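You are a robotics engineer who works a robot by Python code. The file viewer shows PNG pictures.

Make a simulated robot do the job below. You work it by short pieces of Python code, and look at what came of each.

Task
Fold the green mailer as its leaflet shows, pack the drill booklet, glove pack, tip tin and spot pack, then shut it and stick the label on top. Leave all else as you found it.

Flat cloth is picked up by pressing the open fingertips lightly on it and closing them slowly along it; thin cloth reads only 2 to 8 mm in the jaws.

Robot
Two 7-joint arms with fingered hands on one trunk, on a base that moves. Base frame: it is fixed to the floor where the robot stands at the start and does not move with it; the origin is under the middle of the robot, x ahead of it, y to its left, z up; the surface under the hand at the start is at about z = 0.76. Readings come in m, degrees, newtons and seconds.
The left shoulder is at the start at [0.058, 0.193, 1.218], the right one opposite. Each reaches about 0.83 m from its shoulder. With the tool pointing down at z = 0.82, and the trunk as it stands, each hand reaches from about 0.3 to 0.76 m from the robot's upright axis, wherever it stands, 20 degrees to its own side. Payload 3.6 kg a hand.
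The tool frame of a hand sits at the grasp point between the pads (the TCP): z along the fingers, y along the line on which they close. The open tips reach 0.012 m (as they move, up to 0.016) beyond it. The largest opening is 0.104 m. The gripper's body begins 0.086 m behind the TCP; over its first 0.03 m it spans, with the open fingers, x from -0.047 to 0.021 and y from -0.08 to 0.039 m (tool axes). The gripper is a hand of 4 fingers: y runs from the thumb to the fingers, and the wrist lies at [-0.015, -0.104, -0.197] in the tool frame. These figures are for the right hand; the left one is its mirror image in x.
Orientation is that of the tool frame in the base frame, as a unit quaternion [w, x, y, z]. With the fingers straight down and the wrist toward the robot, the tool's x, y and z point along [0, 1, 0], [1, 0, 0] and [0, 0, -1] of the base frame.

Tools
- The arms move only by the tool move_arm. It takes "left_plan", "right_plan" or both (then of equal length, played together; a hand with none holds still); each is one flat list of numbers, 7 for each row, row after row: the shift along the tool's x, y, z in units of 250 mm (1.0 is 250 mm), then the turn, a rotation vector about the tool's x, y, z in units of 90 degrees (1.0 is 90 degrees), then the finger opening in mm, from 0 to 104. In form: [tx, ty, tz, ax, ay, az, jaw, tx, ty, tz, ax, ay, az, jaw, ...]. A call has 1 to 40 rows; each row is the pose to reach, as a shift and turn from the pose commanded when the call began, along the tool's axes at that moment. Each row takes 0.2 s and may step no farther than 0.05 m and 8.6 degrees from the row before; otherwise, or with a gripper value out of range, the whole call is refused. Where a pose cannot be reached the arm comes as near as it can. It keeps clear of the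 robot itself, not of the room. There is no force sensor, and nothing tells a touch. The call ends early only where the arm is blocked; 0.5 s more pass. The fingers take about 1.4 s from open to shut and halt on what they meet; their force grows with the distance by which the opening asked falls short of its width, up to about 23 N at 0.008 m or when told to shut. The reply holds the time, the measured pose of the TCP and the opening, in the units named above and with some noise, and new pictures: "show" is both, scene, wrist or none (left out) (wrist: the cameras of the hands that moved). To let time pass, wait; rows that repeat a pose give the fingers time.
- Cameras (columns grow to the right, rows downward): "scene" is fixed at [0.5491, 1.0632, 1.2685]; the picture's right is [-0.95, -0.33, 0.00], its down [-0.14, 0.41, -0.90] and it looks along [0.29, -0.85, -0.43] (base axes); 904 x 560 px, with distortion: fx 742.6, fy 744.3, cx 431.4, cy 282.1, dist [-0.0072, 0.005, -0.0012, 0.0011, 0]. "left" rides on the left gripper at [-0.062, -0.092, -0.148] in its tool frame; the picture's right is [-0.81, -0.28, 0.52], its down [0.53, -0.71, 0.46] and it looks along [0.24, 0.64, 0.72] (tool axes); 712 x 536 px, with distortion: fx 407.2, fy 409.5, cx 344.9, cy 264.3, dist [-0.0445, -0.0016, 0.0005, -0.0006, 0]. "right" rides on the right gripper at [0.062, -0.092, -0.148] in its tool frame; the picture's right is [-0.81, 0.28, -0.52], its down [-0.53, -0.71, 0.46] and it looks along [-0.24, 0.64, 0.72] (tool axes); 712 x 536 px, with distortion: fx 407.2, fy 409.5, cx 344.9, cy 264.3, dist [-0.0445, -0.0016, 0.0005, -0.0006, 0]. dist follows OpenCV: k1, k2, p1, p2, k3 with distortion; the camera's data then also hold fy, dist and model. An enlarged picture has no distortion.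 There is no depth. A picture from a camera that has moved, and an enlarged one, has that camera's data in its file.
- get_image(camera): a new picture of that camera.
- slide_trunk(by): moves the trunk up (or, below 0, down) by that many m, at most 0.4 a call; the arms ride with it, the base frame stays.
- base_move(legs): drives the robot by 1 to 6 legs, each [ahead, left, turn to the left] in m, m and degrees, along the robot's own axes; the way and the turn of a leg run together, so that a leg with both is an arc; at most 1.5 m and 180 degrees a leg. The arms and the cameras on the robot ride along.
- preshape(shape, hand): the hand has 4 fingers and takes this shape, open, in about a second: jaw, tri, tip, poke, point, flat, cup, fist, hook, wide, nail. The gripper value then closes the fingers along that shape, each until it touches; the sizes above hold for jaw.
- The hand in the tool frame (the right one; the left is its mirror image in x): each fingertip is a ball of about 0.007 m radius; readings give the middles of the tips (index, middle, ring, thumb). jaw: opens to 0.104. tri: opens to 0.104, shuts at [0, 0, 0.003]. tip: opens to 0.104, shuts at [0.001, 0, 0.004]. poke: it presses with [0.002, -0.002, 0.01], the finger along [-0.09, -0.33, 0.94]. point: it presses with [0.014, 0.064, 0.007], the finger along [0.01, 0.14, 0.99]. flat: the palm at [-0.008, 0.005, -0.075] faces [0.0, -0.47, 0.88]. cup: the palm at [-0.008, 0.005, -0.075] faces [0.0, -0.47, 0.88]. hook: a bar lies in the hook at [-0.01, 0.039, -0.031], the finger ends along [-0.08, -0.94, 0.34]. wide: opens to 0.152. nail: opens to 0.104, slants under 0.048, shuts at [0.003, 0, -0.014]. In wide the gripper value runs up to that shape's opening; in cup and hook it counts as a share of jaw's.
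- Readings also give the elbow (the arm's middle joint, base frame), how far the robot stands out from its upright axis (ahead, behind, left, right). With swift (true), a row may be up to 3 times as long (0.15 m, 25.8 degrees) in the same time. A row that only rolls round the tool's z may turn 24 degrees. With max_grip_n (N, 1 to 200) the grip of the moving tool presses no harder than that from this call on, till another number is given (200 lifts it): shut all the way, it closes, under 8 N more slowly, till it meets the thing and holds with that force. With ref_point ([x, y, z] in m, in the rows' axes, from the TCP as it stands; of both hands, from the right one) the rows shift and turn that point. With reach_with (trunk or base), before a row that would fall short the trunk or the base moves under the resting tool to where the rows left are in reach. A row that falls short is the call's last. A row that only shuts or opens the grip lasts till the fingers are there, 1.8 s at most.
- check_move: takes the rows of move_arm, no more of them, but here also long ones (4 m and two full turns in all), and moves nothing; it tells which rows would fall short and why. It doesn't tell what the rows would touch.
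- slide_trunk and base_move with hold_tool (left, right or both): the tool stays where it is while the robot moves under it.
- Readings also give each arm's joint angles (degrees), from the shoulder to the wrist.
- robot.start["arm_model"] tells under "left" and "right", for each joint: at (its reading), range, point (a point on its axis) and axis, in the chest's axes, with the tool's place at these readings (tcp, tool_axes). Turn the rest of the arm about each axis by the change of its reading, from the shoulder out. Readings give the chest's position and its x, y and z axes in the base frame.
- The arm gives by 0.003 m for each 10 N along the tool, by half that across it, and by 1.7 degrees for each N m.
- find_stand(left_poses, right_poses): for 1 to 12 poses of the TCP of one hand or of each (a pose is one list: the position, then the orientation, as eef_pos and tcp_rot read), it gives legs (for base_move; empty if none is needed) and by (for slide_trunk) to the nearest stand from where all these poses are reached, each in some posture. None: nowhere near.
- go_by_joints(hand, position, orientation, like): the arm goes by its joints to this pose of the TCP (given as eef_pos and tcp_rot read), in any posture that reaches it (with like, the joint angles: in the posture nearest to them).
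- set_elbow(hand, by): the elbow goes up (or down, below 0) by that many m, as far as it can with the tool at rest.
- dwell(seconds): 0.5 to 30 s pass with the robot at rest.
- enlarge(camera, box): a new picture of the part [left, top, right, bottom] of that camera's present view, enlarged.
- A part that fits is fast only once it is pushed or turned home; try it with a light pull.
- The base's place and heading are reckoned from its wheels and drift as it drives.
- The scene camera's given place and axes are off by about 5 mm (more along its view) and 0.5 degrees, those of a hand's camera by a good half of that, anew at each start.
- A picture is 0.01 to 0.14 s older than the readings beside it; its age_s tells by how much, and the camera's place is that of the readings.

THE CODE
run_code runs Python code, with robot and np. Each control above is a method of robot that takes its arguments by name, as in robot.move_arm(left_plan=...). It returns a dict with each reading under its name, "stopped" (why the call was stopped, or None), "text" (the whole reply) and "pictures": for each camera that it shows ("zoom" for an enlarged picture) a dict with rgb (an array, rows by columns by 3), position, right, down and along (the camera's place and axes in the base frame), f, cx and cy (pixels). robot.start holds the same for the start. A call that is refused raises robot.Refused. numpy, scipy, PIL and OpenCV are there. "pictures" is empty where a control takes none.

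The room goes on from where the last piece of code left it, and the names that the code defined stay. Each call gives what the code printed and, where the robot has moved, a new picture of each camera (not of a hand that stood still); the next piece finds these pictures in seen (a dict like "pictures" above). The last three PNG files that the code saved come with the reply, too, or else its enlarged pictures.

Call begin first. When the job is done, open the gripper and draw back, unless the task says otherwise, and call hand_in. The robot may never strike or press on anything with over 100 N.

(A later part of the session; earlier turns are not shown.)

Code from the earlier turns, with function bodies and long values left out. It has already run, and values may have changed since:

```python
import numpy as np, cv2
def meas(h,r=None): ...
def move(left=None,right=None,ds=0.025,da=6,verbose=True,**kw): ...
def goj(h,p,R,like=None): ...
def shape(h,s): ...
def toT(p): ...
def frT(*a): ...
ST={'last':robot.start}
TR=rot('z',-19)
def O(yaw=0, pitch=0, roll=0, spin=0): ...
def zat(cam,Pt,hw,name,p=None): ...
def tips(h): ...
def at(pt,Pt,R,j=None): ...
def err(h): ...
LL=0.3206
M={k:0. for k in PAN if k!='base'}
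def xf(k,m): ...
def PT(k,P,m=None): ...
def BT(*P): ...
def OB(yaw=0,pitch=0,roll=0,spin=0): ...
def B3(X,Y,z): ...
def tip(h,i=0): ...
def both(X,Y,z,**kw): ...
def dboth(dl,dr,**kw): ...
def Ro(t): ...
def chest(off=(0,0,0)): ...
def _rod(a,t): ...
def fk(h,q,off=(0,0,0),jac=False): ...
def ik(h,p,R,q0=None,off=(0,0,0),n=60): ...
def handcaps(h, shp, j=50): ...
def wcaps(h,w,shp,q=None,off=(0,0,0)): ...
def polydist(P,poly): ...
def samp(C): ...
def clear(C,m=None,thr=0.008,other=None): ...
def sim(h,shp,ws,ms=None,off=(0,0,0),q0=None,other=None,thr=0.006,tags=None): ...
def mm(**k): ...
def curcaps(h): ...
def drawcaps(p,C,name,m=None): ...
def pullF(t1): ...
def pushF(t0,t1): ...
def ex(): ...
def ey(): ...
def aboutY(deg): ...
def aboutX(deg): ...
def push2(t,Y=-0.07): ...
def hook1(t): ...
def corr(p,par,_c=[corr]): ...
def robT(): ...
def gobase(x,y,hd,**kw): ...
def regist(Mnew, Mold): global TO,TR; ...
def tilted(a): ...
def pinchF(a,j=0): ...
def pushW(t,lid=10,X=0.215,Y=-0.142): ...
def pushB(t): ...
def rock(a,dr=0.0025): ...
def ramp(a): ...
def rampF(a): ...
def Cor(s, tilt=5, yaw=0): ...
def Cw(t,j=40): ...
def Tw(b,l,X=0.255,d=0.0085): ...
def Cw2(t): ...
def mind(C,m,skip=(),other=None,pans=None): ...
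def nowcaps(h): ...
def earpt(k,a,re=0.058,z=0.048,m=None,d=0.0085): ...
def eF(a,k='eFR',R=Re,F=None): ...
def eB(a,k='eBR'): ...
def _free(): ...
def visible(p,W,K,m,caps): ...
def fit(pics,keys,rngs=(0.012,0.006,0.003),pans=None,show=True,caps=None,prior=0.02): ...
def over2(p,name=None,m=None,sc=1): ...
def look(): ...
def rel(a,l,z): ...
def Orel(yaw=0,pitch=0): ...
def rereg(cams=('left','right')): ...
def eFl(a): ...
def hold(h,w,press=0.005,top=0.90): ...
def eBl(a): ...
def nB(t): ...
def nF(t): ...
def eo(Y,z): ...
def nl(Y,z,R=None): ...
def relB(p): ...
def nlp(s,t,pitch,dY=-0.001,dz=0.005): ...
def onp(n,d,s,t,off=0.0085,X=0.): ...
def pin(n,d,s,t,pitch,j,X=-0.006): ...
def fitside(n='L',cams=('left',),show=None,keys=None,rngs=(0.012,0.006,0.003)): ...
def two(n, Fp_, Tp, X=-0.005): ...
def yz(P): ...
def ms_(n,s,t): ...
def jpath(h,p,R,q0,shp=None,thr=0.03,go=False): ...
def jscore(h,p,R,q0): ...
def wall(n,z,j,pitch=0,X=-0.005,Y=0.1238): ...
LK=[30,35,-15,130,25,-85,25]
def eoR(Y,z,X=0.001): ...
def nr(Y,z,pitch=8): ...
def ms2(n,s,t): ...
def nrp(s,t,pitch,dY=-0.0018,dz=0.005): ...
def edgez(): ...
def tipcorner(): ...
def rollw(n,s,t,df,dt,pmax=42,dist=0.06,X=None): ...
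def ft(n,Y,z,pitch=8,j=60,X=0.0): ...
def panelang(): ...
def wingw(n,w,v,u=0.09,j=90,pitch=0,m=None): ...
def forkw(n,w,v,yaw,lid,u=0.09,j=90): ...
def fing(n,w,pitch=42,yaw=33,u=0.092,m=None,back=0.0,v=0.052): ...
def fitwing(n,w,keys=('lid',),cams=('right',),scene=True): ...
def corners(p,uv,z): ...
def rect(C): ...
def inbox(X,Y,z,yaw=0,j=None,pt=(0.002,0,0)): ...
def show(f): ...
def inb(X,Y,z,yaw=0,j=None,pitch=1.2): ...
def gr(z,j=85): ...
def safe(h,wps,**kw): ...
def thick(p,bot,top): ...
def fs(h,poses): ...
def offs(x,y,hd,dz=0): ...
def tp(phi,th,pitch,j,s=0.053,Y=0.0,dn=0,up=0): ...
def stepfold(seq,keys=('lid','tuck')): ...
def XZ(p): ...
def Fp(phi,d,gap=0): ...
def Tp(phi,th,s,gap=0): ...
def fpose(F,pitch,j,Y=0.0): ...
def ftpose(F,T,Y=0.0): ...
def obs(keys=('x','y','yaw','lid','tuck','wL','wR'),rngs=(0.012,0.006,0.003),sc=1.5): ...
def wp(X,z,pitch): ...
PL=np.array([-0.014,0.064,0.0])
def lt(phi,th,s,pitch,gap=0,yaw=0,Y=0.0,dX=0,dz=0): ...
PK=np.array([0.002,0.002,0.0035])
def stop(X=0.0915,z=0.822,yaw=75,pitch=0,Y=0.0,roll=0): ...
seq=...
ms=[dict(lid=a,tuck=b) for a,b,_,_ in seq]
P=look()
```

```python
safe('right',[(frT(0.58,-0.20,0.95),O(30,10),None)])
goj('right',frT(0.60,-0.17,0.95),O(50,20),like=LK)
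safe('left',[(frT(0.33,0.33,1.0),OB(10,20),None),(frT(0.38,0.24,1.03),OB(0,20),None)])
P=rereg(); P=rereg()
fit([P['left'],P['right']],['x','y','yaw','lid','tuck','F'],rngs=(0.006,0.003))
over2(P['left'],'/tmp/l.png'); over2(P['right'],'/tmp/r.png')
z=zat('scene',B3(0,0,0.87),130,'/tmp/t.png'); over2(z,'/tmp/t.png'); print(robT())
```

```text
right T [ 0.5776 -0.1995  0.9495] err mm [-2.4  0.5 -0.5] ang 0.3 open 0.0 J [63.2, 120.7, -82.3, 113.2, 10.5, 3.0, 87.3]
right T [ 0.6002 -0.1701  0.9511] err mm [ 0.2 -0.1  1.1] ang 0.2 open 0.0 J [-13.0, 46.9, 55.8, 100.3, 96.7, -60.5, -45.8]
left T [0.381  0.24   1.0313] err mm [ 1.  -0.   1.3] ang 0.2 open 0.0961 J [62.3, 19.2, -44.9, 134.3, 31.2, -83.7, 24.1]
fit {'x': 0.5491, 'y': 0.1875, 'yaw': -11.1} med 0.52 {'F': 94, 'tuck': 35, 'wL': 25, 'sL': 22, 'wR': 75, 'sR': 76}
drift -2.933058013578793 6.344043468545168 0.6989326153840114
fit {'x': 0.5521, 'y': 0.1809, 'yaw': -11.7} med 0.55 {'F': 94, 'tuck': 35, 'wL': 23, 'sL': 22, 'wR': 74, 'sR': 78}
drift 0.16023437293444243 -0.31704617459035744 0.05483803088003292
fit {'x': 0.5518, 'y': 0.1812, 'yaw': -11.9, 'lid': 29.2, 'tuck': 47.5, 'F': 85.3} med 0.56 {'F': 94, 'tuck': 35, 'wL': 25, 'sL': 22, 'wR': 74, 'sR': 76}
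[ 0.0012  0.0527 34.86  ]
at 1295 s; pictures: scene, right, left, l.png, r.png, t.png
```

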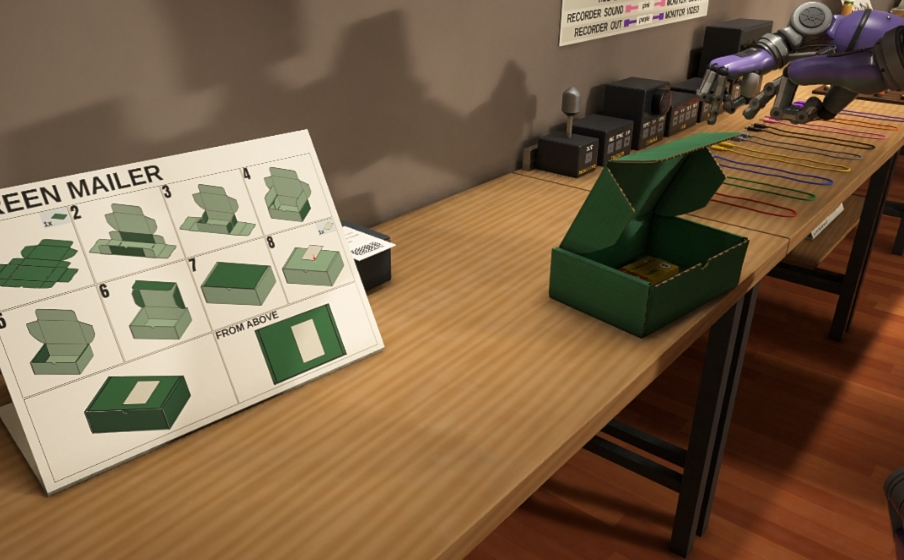

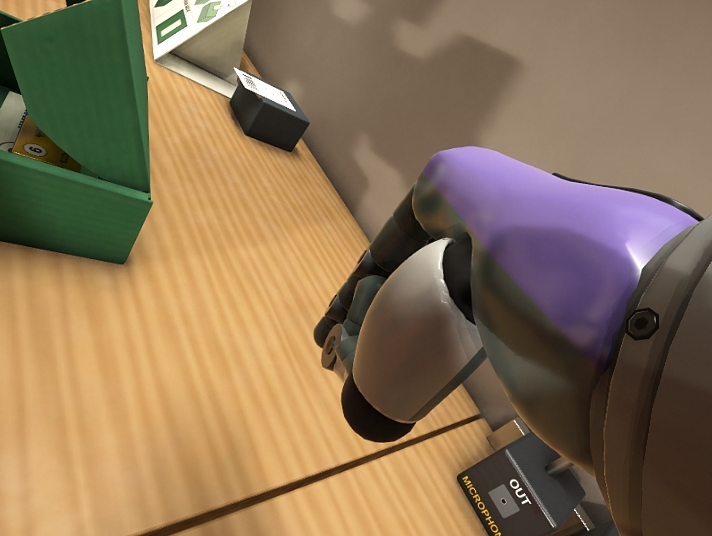

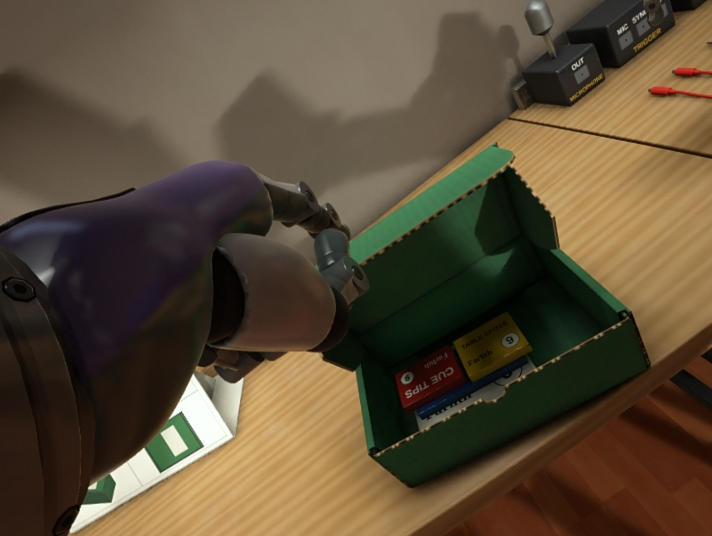

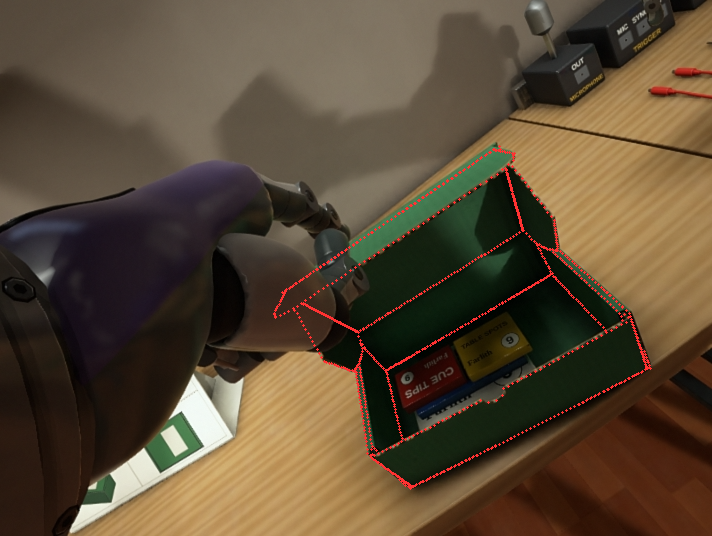

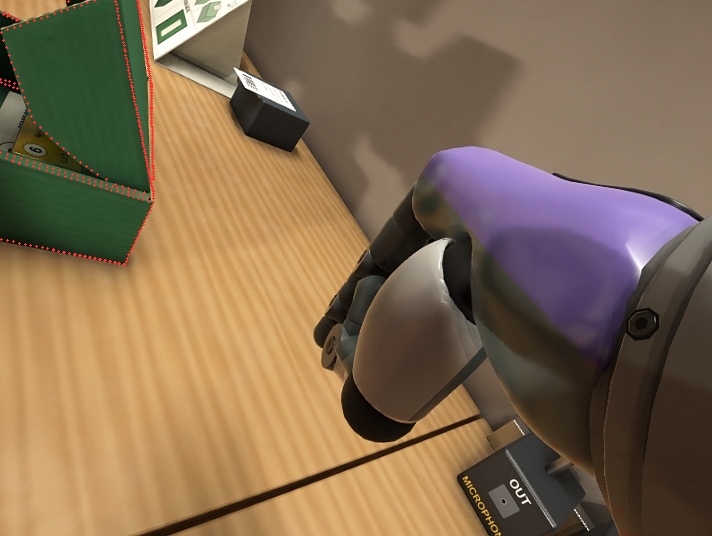

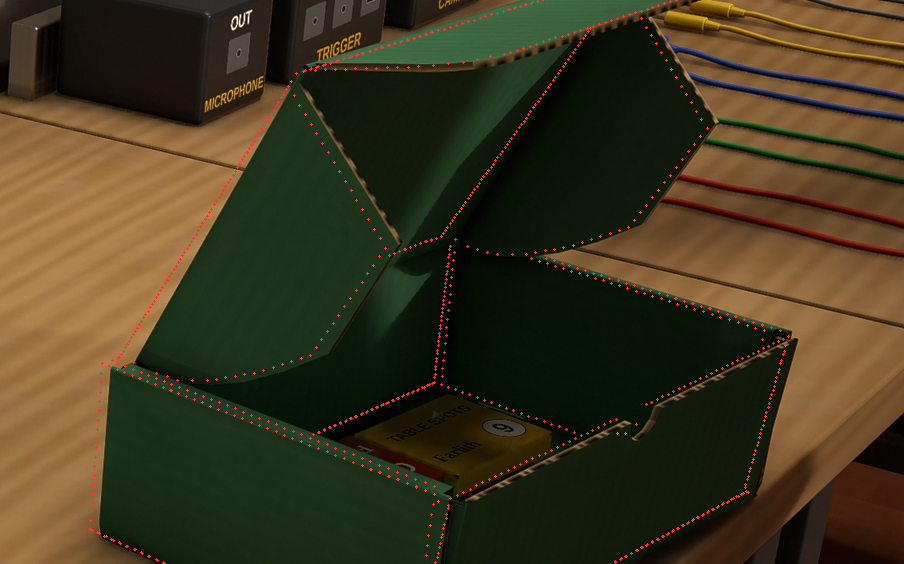

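```python
SOFF=np.zeros(3)
def sz(Pt=None,hw=140):
    z=zat('scene',B3(-0.01,0,0.875) if Pt is None else Pt,hw,'/tmp/s0.png'); z=dict(z); z['position']=np.array(z['position'])+TR@SOFF; return z
z=sz(); Mo=dict(M); fit([z],['x','y','dz'],rngs=(0.008,0.004,0.002),prior=0.3); SOFF=-np.array([M['x']-Mo['x'],M['y']-Mo['y'],M['dz']]); M.update(Mo); print(SOFF)
safe('right',[(frT(0.52,-0.13,0.93),O(62,15),None)])
ph,th=M['lid'],M['tuck']
safe('left',[lt(ph,th,0.060,20,gap=0.03),lt(ph,th,0.060,20,gap=0.006)],ds=0.015)
def obs2(keys=('x','y','yaw','lid','tuck'),rngs=(0.012,0.006,0.003),cams=('left','right')):
    P=look(); z=sz(); fit([P[c] for c in cams]+[z],list(keys),rngs=rngs); over2(P['right'],'/tmp/r.png'); over2(P['left'],'/tmp/l.png'); over2(z,'/tmp/s.png')
    T=toT(tips('left')); R_,t_=xf('tuck',M); print('left tip on tuck',((T[0]-t_)@R_-[LL,0,0]).round(4),ST['last']['left_fingertips'][0],'right tip',relB(toT(tips('right'))[0]).round(4))
    print('tuck tip',XZ(PT('tuck',(0.394,0,-0.0012))).round(4),'wall',XZ(PT('F',(-0.160,0,0.0012))).round(4))
    return P
P=obs2()
```

```text
fit {'x': 0.5465, 'y': 0.1824, 'dz': 0.0006} med 0.53 {'F': 69, 'tuck': 48, 'wL': 39, 'sL': 58, 'wR': 39, 'sR': 17}
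[ 0.0053 -0.0012 -0.0006]
right T [ 0.5205 -0.131   0.9298] err mm [ 0.5 -1.  -0.2] ang 0.1 open 0.0 J [-18.7, 42.2, 54.6, 113.5, 96.3, -65.6, -47.9]
left T [0.4503 0.2181 0.9891] err mm [0.5 1.1 0.3] ang 0.4 open 0.0961 J [63.5, 13.0, -51.4, 118.5, 25.0, -73.4, 22.3]
fit {'x': 0.5518, 'y': 0.1805, 'yaw': -11.5, 'lid': 28.6, 'tuck': 49.2} med 0.49 {'F': 219, 'tuck': 76, 'wL': 92, 'sL': 93, 'wR': 118, 'sR': 133}
left tip on tuck [ 0.0621  0.0028 -0.0133] [-0.0133, 0.062, 0.0008] right tip [ 0.0308 -0.3095  0.166 ]
tuck tip [-0.0623  1.0005] wall [-0.0872  0.8401]
at 1299 s; pictures: scene, right, left, r.png, l.png, s.png
```

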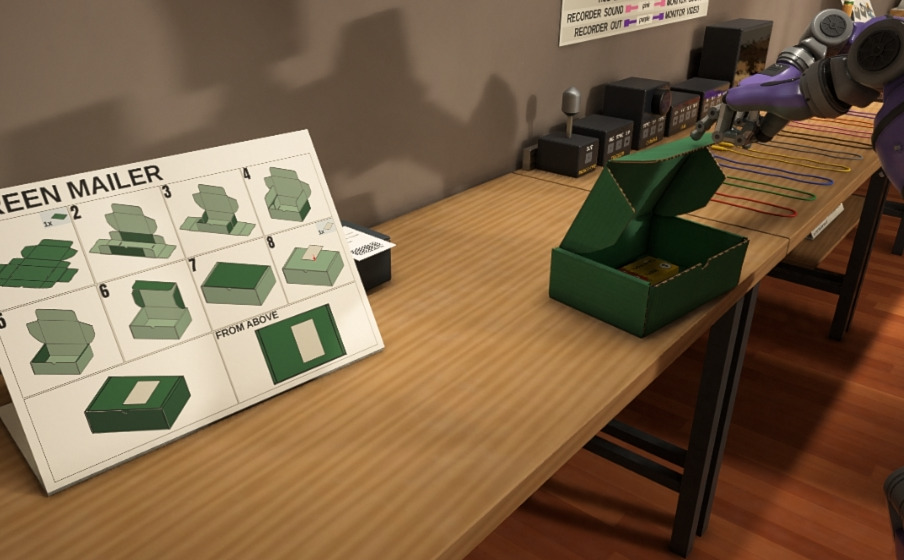

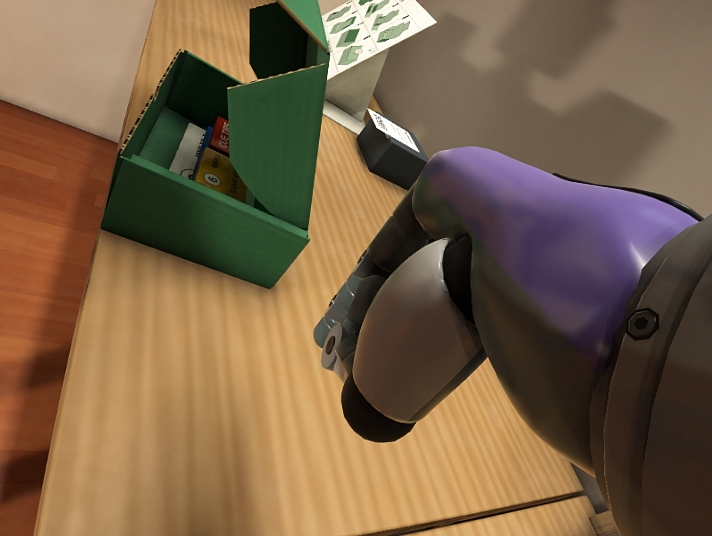

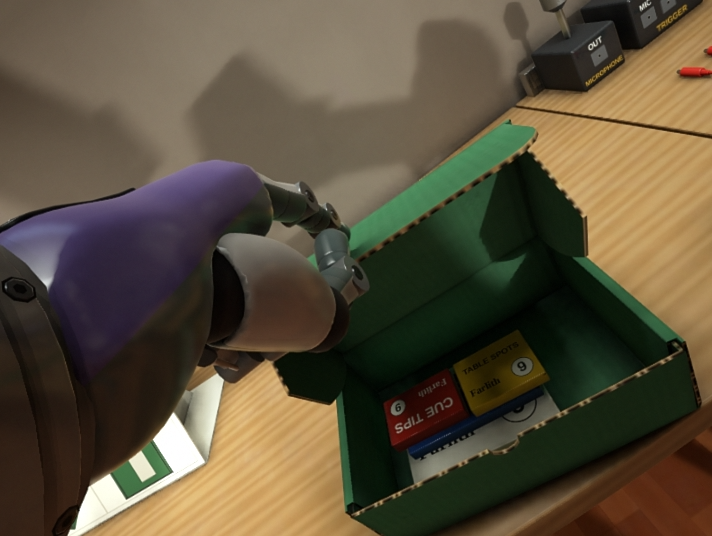

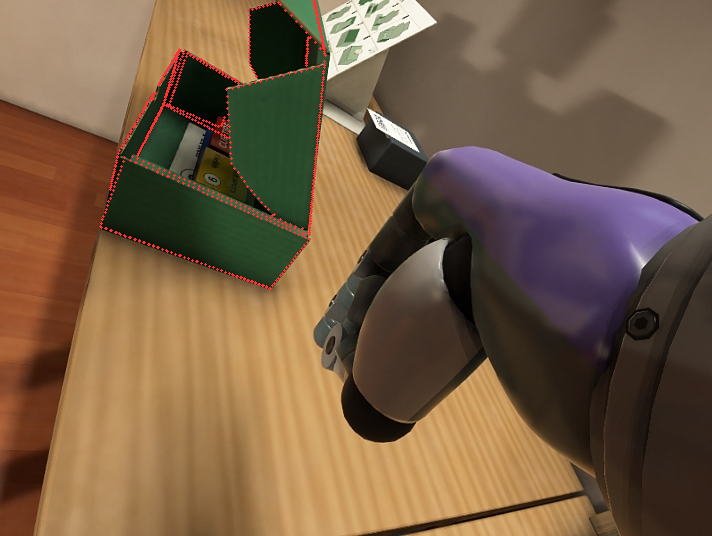

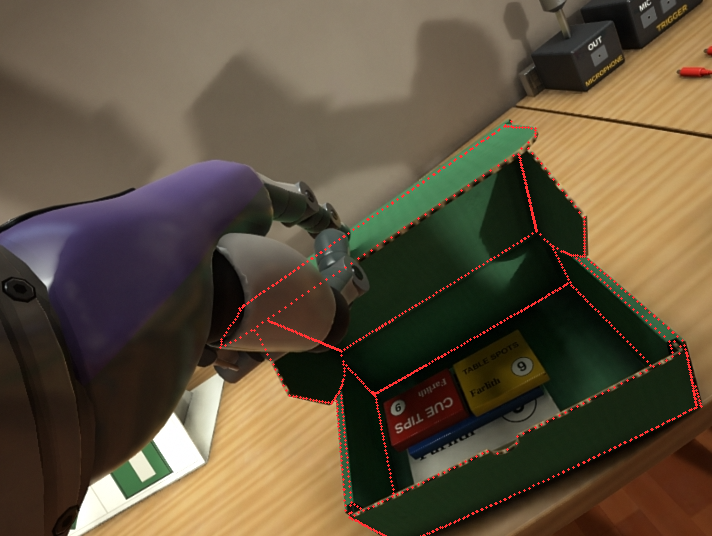

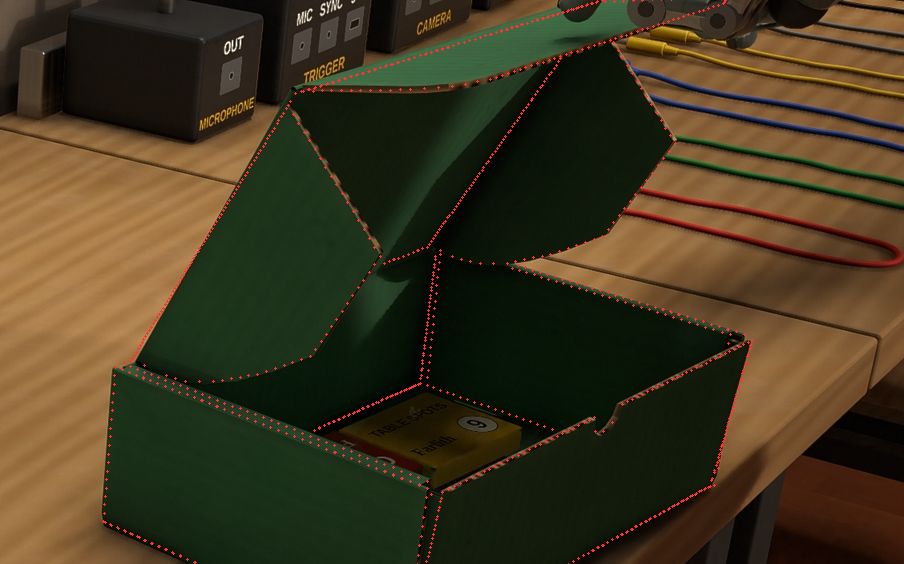

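```python
PL=np.array([-0.0135,0.0622,0.0008])
safe('left',[lt(28.6,49.5,0.061,20),lt(34,53,0.061,28),lt(41,55,0.061,36),lt(48,56,0.061,44),lt(55,57,0.061,52)],ds=0.007,da=3)
M.update(lid=55,tuck=57)
P=obs2()
```

```text
left T [0.4117 0.2232 0.8734] err mm [-0.3  0.4  1.3] ang 0.1 open 0.0 J [27.1, 21.6, -45.9, 108.5, -4.3, -6.1, 21.3]
fit {'x': 0.5518, 'y': 0.1804, 'yaw': -11.4, 'lid': 51.0, 'tuck': 63.7} med 0.88 {'F': 214, 'tuck': 108, 'wL': 57, 'sL': 81, 'wR': 79, 'sR': 131}
left tip on tuck [ 0.0701  0.0006 -0.0081] [-0.0134, 0.0629, 0.0] right tip [ 0.0303 -0.3095  0.1661]
tuck tip [-0.1073  0.9152] wall [-0.0872  0.8401]
at 1303 s; pictures: scene, left, r.png, l.png, s.png
```

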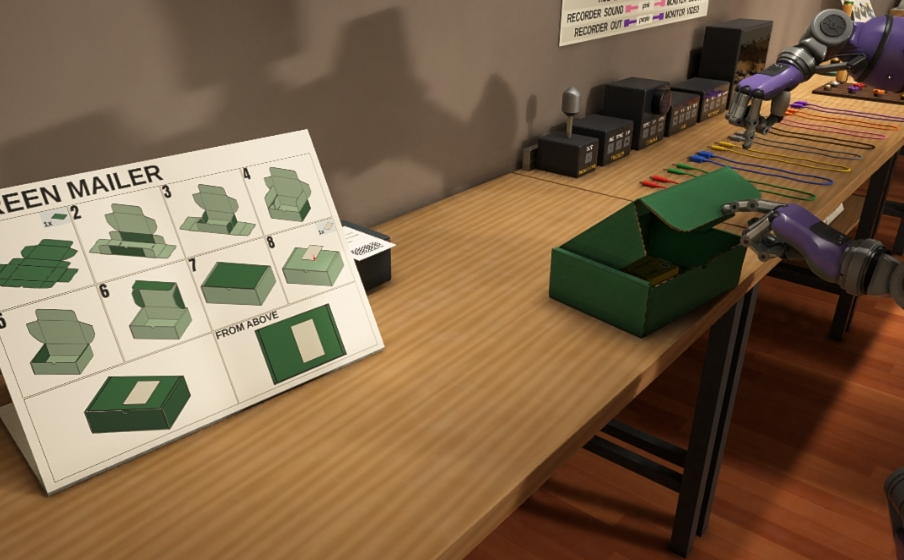

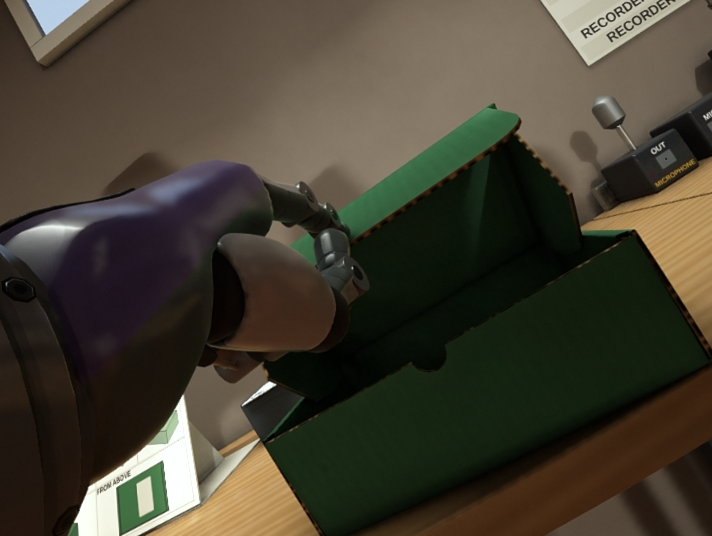

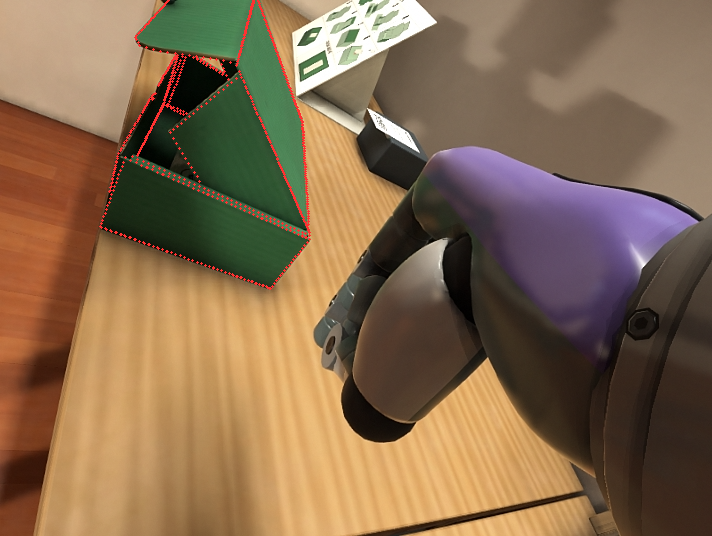

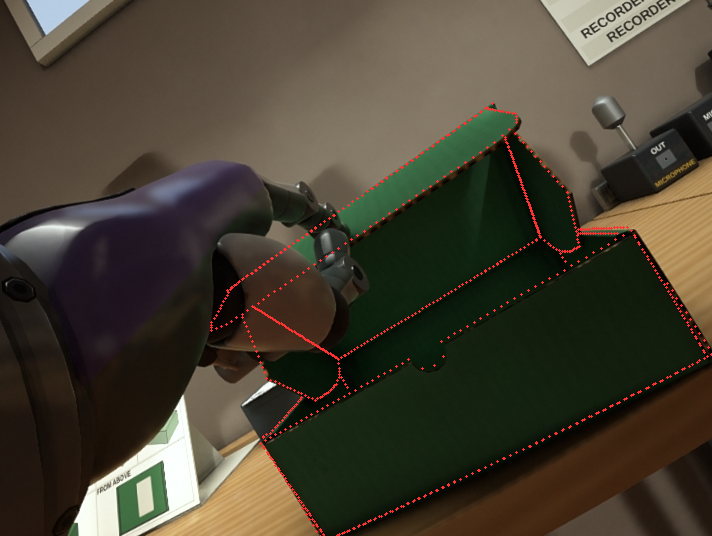

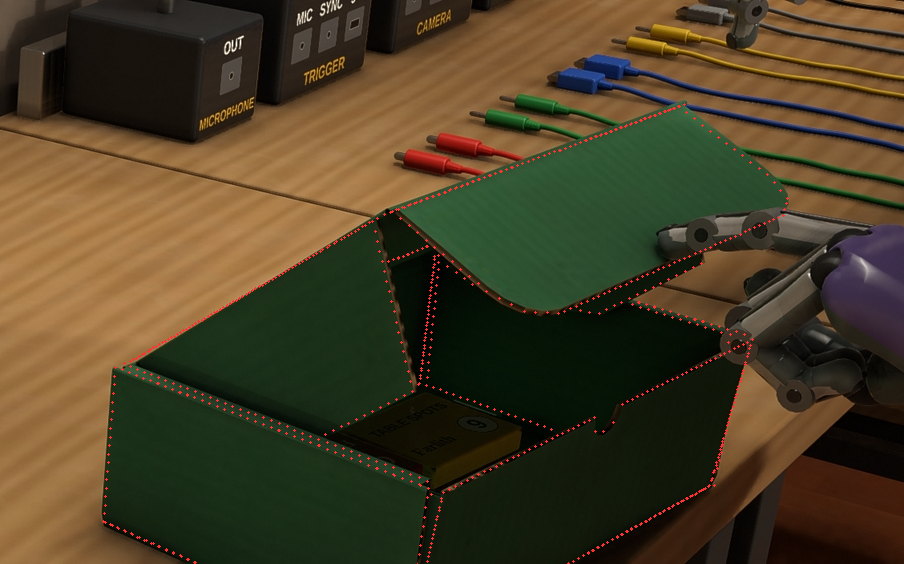

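```python
ws=[stop(X=0.14,Y=-0.20,z=0.90,yaw=65,roll=5),stop(X=0.13,Y=-0.03,z=0.87,yaw=68,roll=14),stop(X=0.105,Y=0.0,z=0.826,yaw=68,roll=14),stop(X=0.0918,Y=0.0,z=0.824,yaw=68,roll=14)]
sim('right','poke',[(w[0],w[1],50) for w in ws],thr=0.015)
safe('right',ws[:3],ds=0.02)
print(ST['last']['right_fingertips'],relB(toT(tips('right'))).round(4))
P=obs2(cams=('left',))
```

```text
0 ok [ 29  73  -8  88  91 -54 -23] {}
1 ok [ 64  45 -28  66  77 -64 -21] {}
2 ok [ 62  40 -30  65  74 -59 -20] {'B:f0': 13}
3 ok [ 60  41 -30  69  73 -58 -17] {'B:f0': 0, 'B:th': 9, 'lid:f0': 4, 'lid:th': 7}
right T [0.6563 0.1562 0.8291] err mm [ 0.3 -0.2  0.2] ang 0.1 open 0.0 J [61.3, 39.5, -27.1, 65.6, 72.0, -60.4, -20.0]
[[0.0016, 0.0009, 0.002], [-0.0081, -0.004, -0.047], [-0.025, -0.0069, -0.0544], [0.0063, -0.0033, -0.0417]] [[ 0.1056 -0.0014  0.0653]
 [ 0.1236 -0.014   0.1104]
 [ 0.1394 -0.0235  0.1135]
 [ 0.1097 -0.0076  0.1088]]
fit {'x': 0.5515, 'y': 0.1803, 'yaw': -11.3, 'lid': 50.8, 'tuck': 65.2} med 0.93 {'F': 155, 'tuck': 75, 'wL': 54, 'sL': 69, 'wR': 57, 'sR': 38}
left tip on tuck [ 0.0699  0.0012 -0.0097] [-0.0134, 0.0629, 0.0] right tip [ 0.1059 -0.0015  0.0653]
tuck tip [-0.1064  0.9139] wall [-0.0872  0.8401]
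at 1309 s; pictures: scene, right, r.png, l.png, s.png
```

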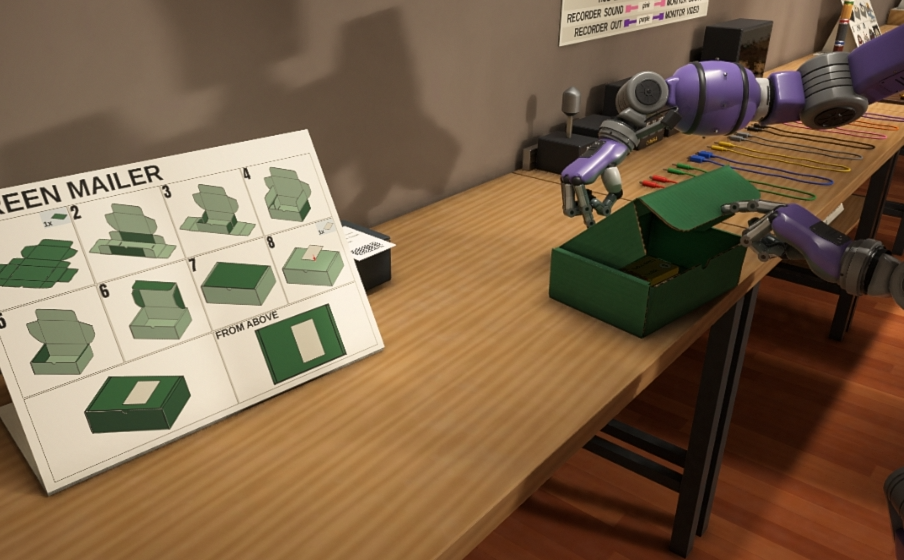

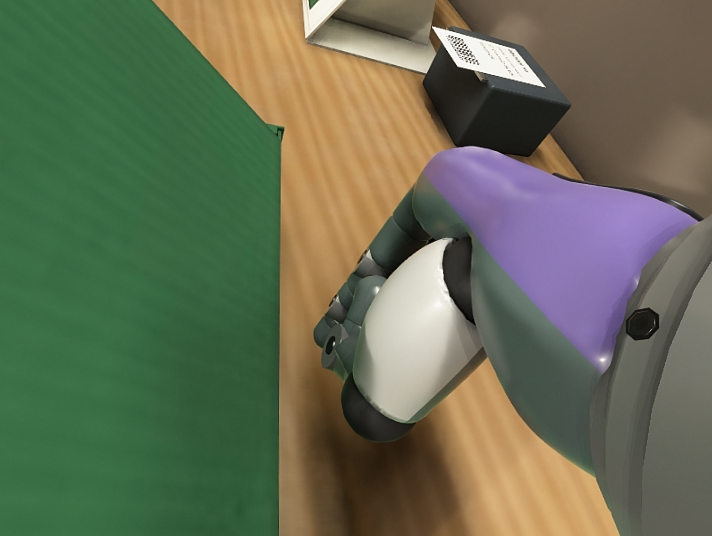

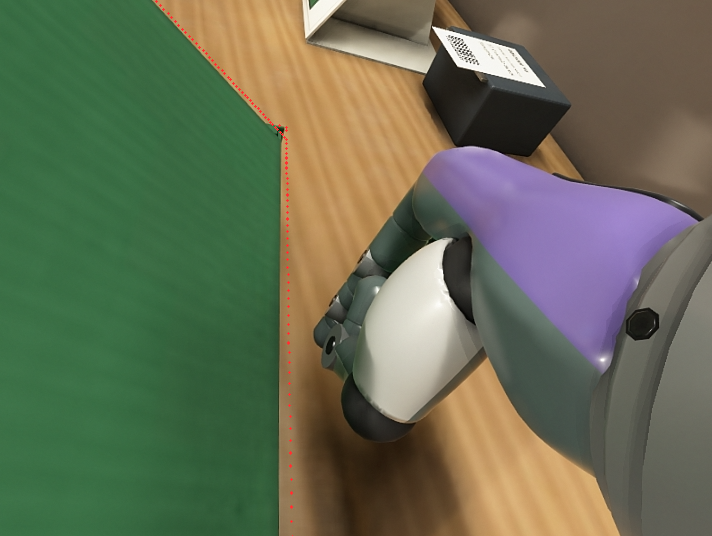

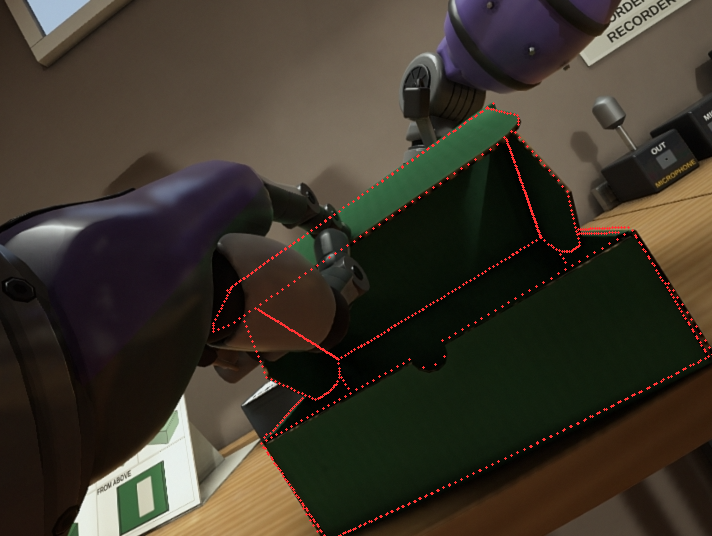

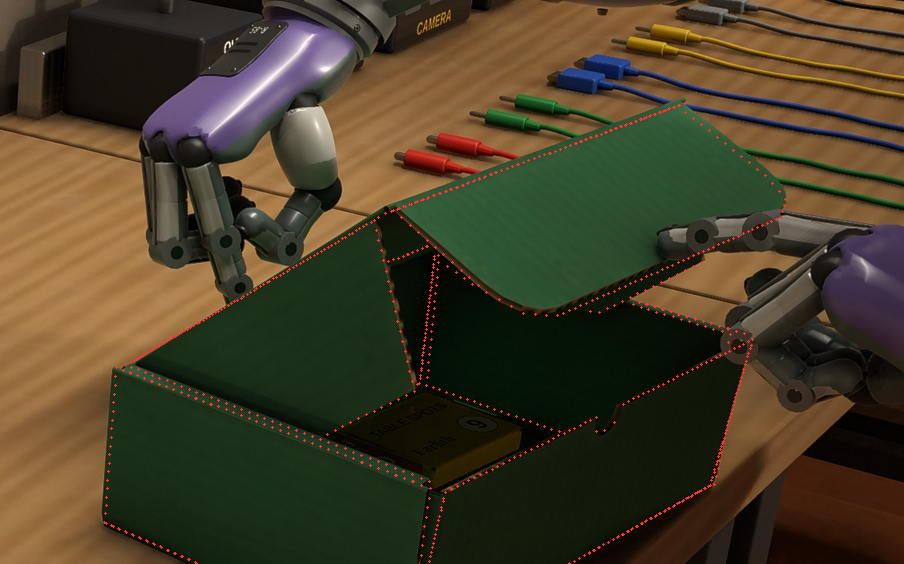

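```python
print(relB(corners(P['right'],[(281,150),(279,300),(279,500)],0.841)).round(4))
M.update(B=90.5); M['lid']-=1.5
move(right=[stop(X=0.0905,Y=0.0,z=0.824,yaw=68,roll=14)],ds=0.005)
P=obs2(cams=('left',),rngs=(0.005,0.003))
ph,th=M['lid'],M['tuck']
move(left=[lt(ph+1,70,0.068,54),lt(ph+2,76,0.066,56),lt(ph+3,82,0.064,58)],ds=0.004,da=2)
M.update(lid=ph+3,tuck=81)
P=obs2(cams=('left',))
```

```text
[[ 0.0802  0.1036  0.0787]
 [ 0.0794  0.0065  0.0787]
 [ 0.0793 -0.068   0.0787]]
right T [0.6414 0.1602 0.8262] err mm [-0.1  0.8 -0.7] ang 0.2 open 0.0 J [58.5, 40.3, -27.2, 70.4, 70.7, -59.6, -16.5]
fit {'x': 0.5518, 'y': 0.181, 'yaw': -11.3, 'lid': 48.8, 'tuck': 66.6} med 0.81 {'F': 157, 'tuck': 77, 'wL': 52, 'sL': 67, 'wR': 57, 'sR': 36}
left tip on tuck [ 0.0694  0.0003 -0.0095] [-0.0133, 0.0631, 0.0003] right tip [ 0.0904 -0.0012  0.0623]
tuck tip [-0.107   0.9141] wall [-0.0872  0.8401]
left T [0.4273 0.2205 0.8474] err mm [ 1.4  0.6 -0.1] ang 0.4 open 0.0 J [25.5, 16.1, -43.2, 96.8, -6.4, 9.0, 19.2]
fit {'x': 0.5535, 'y': 0.1812, 'yaw': -11.6, 'lid': 49.6, 'tuck': 81.8} med 0.50 {'F': 147, 'tuck': 78, 'wL': 31, 'sL': 61, 'wR': 17, 'sR': 18}
left tip on tuck [ 0.0702 -0.0004 -0.0059] [-0.0138, 0.063, 0.0004] right tip [ 0.0887 -0.0012  0.0627]
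tuck tip [-0.0973  0.8952] wall [-0.0872  0.8401]
at 1313 s; pictures: scene, right, left, r.png, l.png, s.png
```

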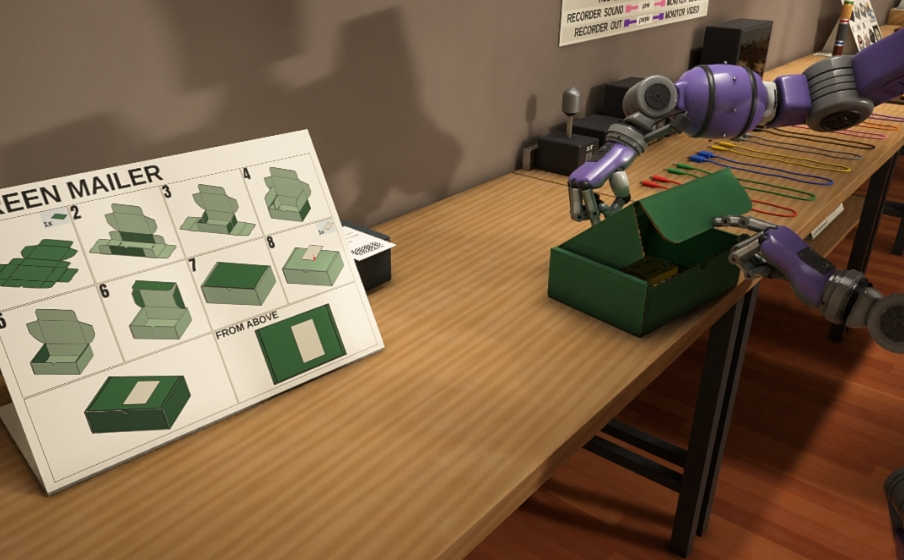

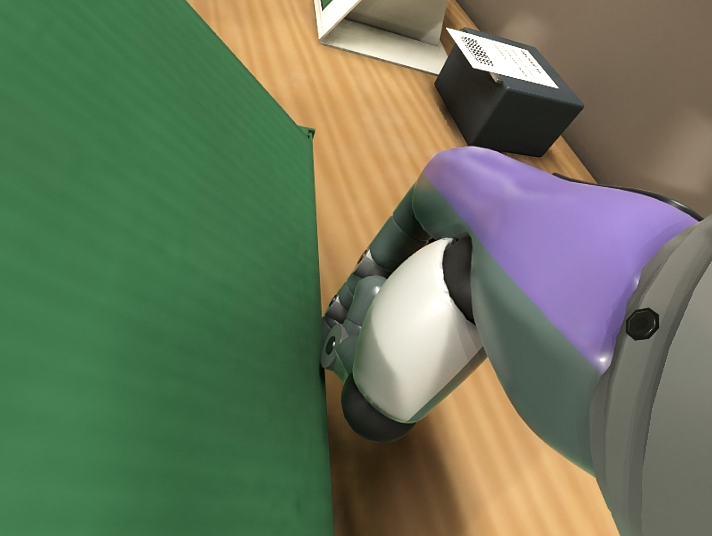

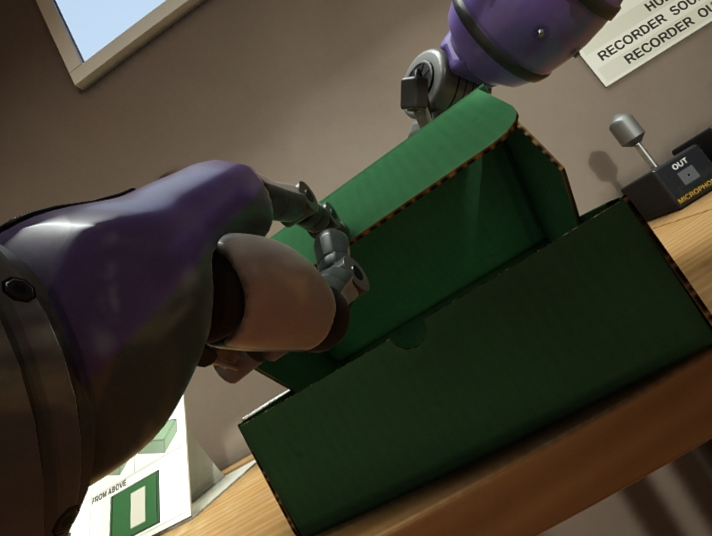

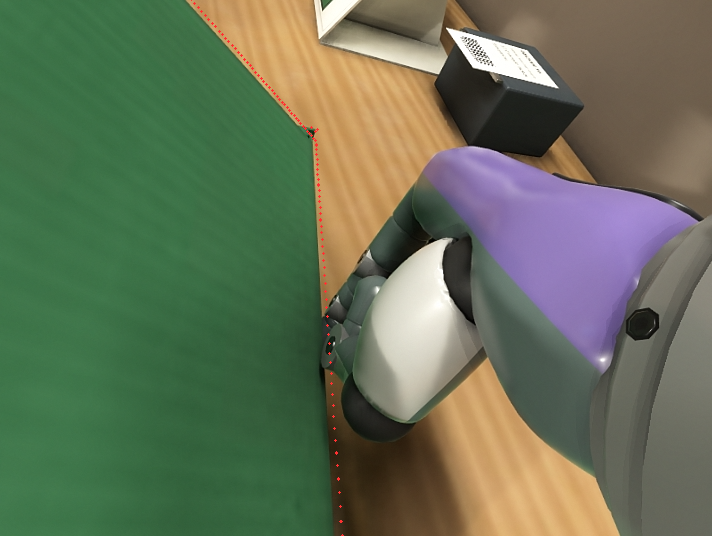

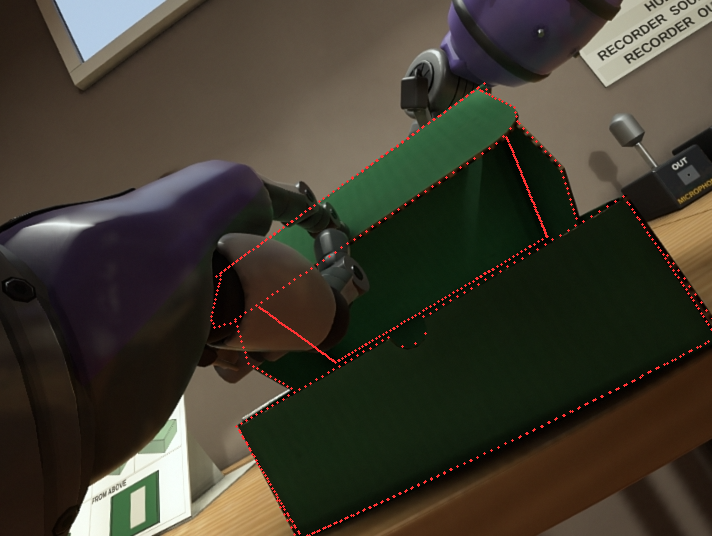

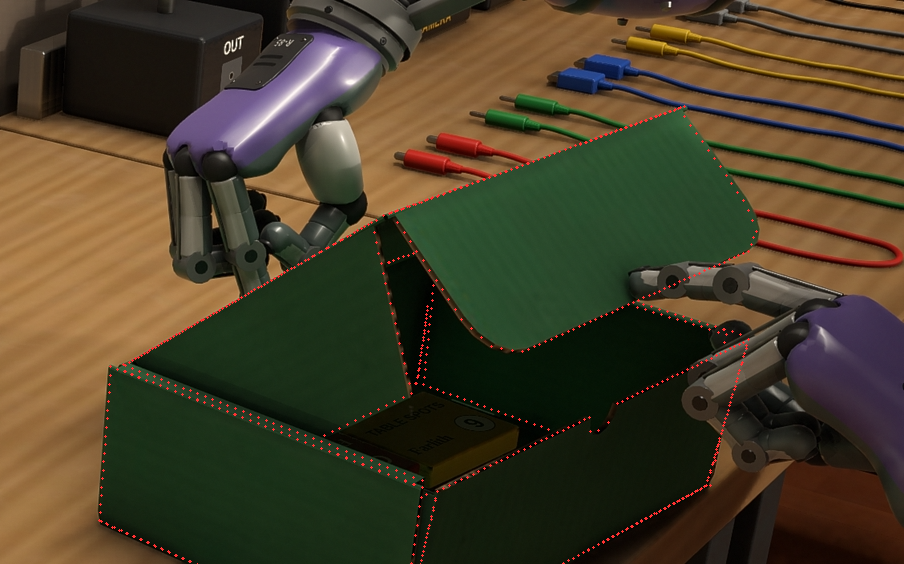

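```python
print(clear(nowcaps('right'),mm(lid=30),thr=0.03))
move(left=[lt(48.5,72,0.070,55),lt(45,62,0.070,50),lt(39,55,0.070,44),lt(34,51,0.070,38),lt(32,50,0.068,36,gap=0.008)],ds=0.006,da=3)
M.update(lid=34,tuck=51)
P=obs2(cams=('left',),rngs=(0.02,0.01,0.005,0.003))
```

```text
{'B:f0': -2, 'B:th': 8, 'B:curl1': 23, 'lid:th': 2, 'lid:cam': 13, 'lid:curl1': 23, 'lid:f0': 3, 'lid:thb': 7, 'tuck:cam': 15, 'wR:cam': 26}
left T [0.438  0.2186 0.9669] err mm [ 0.3 -0.1  1.9] ang 0.3 open 0.0959 J [49.8, 20.8, -52.7, 122.9, 10.7, -49.0, 24.5]
fit {'x': 0.5531, 'y': 0.1816, 'yaw': -11.7, 'lid': 37.2, 'tuck': 58.5} med 0.54 {'F': 130, 'tuck': 95, 'wL': 65, 'sL': 76, 'wR': 71, 'sR': 35}
left tip on tuck [ 0.048  -0.0008 -0.0416] [-0.0138, 0.063, 0.0004] right tip [ 0.0895 -0.0013  0.0628]
tuck tip [-0.0899  0.9607] wall [-0.0872  0.8401]
at 1318 s; pictures: scene, left, r.png, l.png, s.png
```

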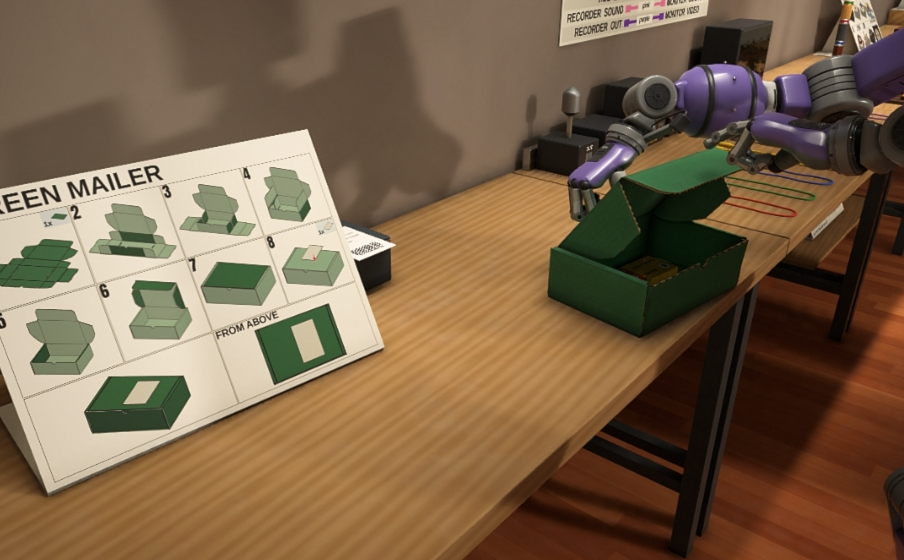

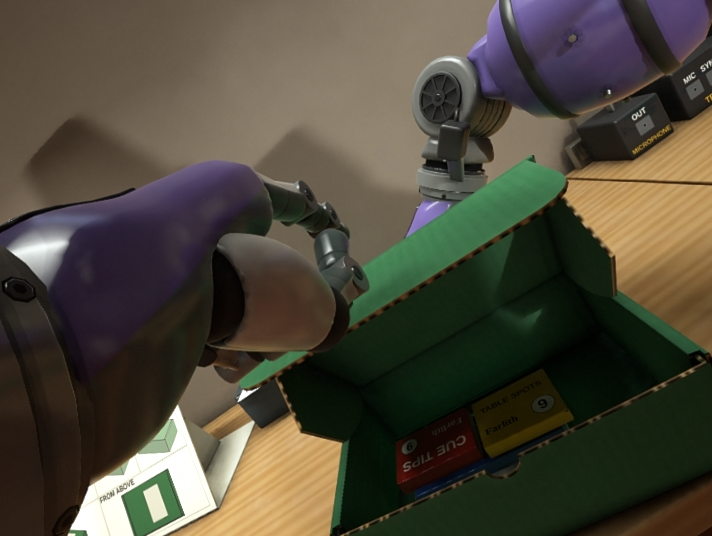

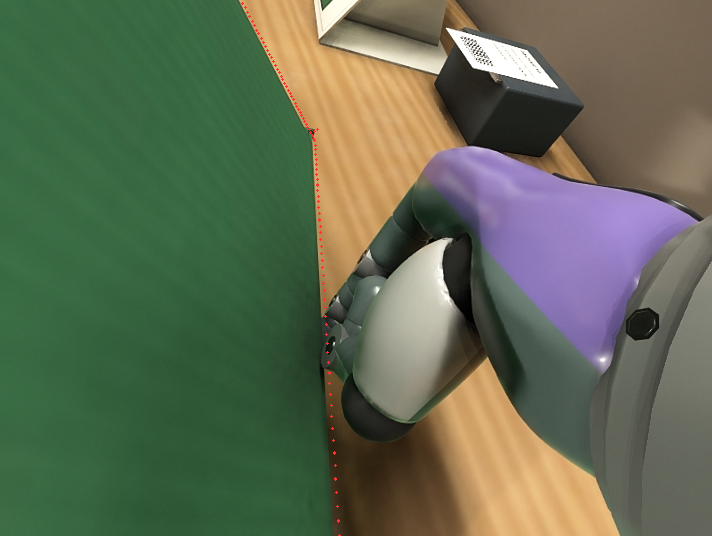

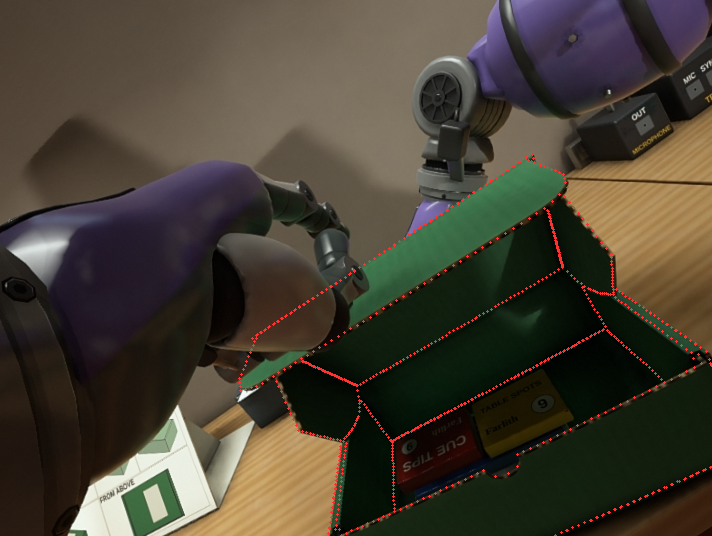

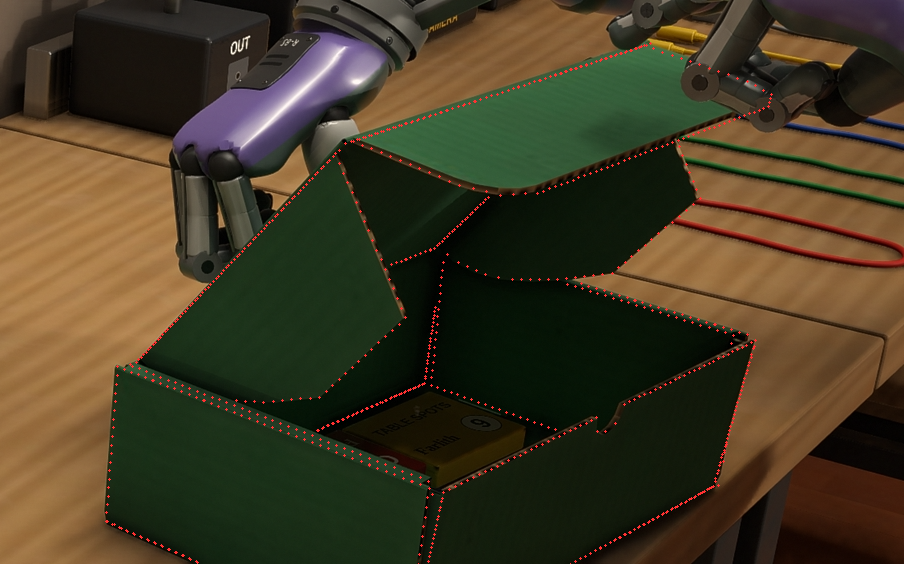

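```python
ph,th=M['lid'],M['tuck']
move(left=[lt(ph,th,0.052,35,gap=0.012),lt(ph,th,0.052,35)],ds=0.006,verbose=False)
move(left=[lt(41,66,0.052,42),lt(46,74,0.052,49),lt(51,83,0.0515,55),lt(55,92,0.051,60),lt(57,99,0.0505,63)],ds=0.005,da=2.5)
M.update(lid=56,tuck=98)
P=obs2(cams=('left',))
```

```text
left T [0.4456 0.2182 0.8284] err mm [-1.6  1.  -0.2] ang 0.6 open 0.0 J [27.8, 10.7, -42.2, 83.7, -7.0, 21.9, 17.5]
fit {'x': 0.5551, 'y': 0.1809, 'yaw': -11.3, 'lid': 57.0, 'tuck': 93.9} med 0.48 {'F': 113, 'tuck': 89, 'sL': 67, 'wR': 6, 'sR': 8, 'wL': 18}
left tip on tuck [ 0.0515  0.0011 -0.009 ] [-0.0136, 0.0638, -0.0004] right tip [ 0.0874 -0.0015  0.0617]
tuck tip [-0.0903  0.8627] wall [-0.0872  0.8401]
at 1326 s; pictures: scene, left, r.png, l.png, s.png
```

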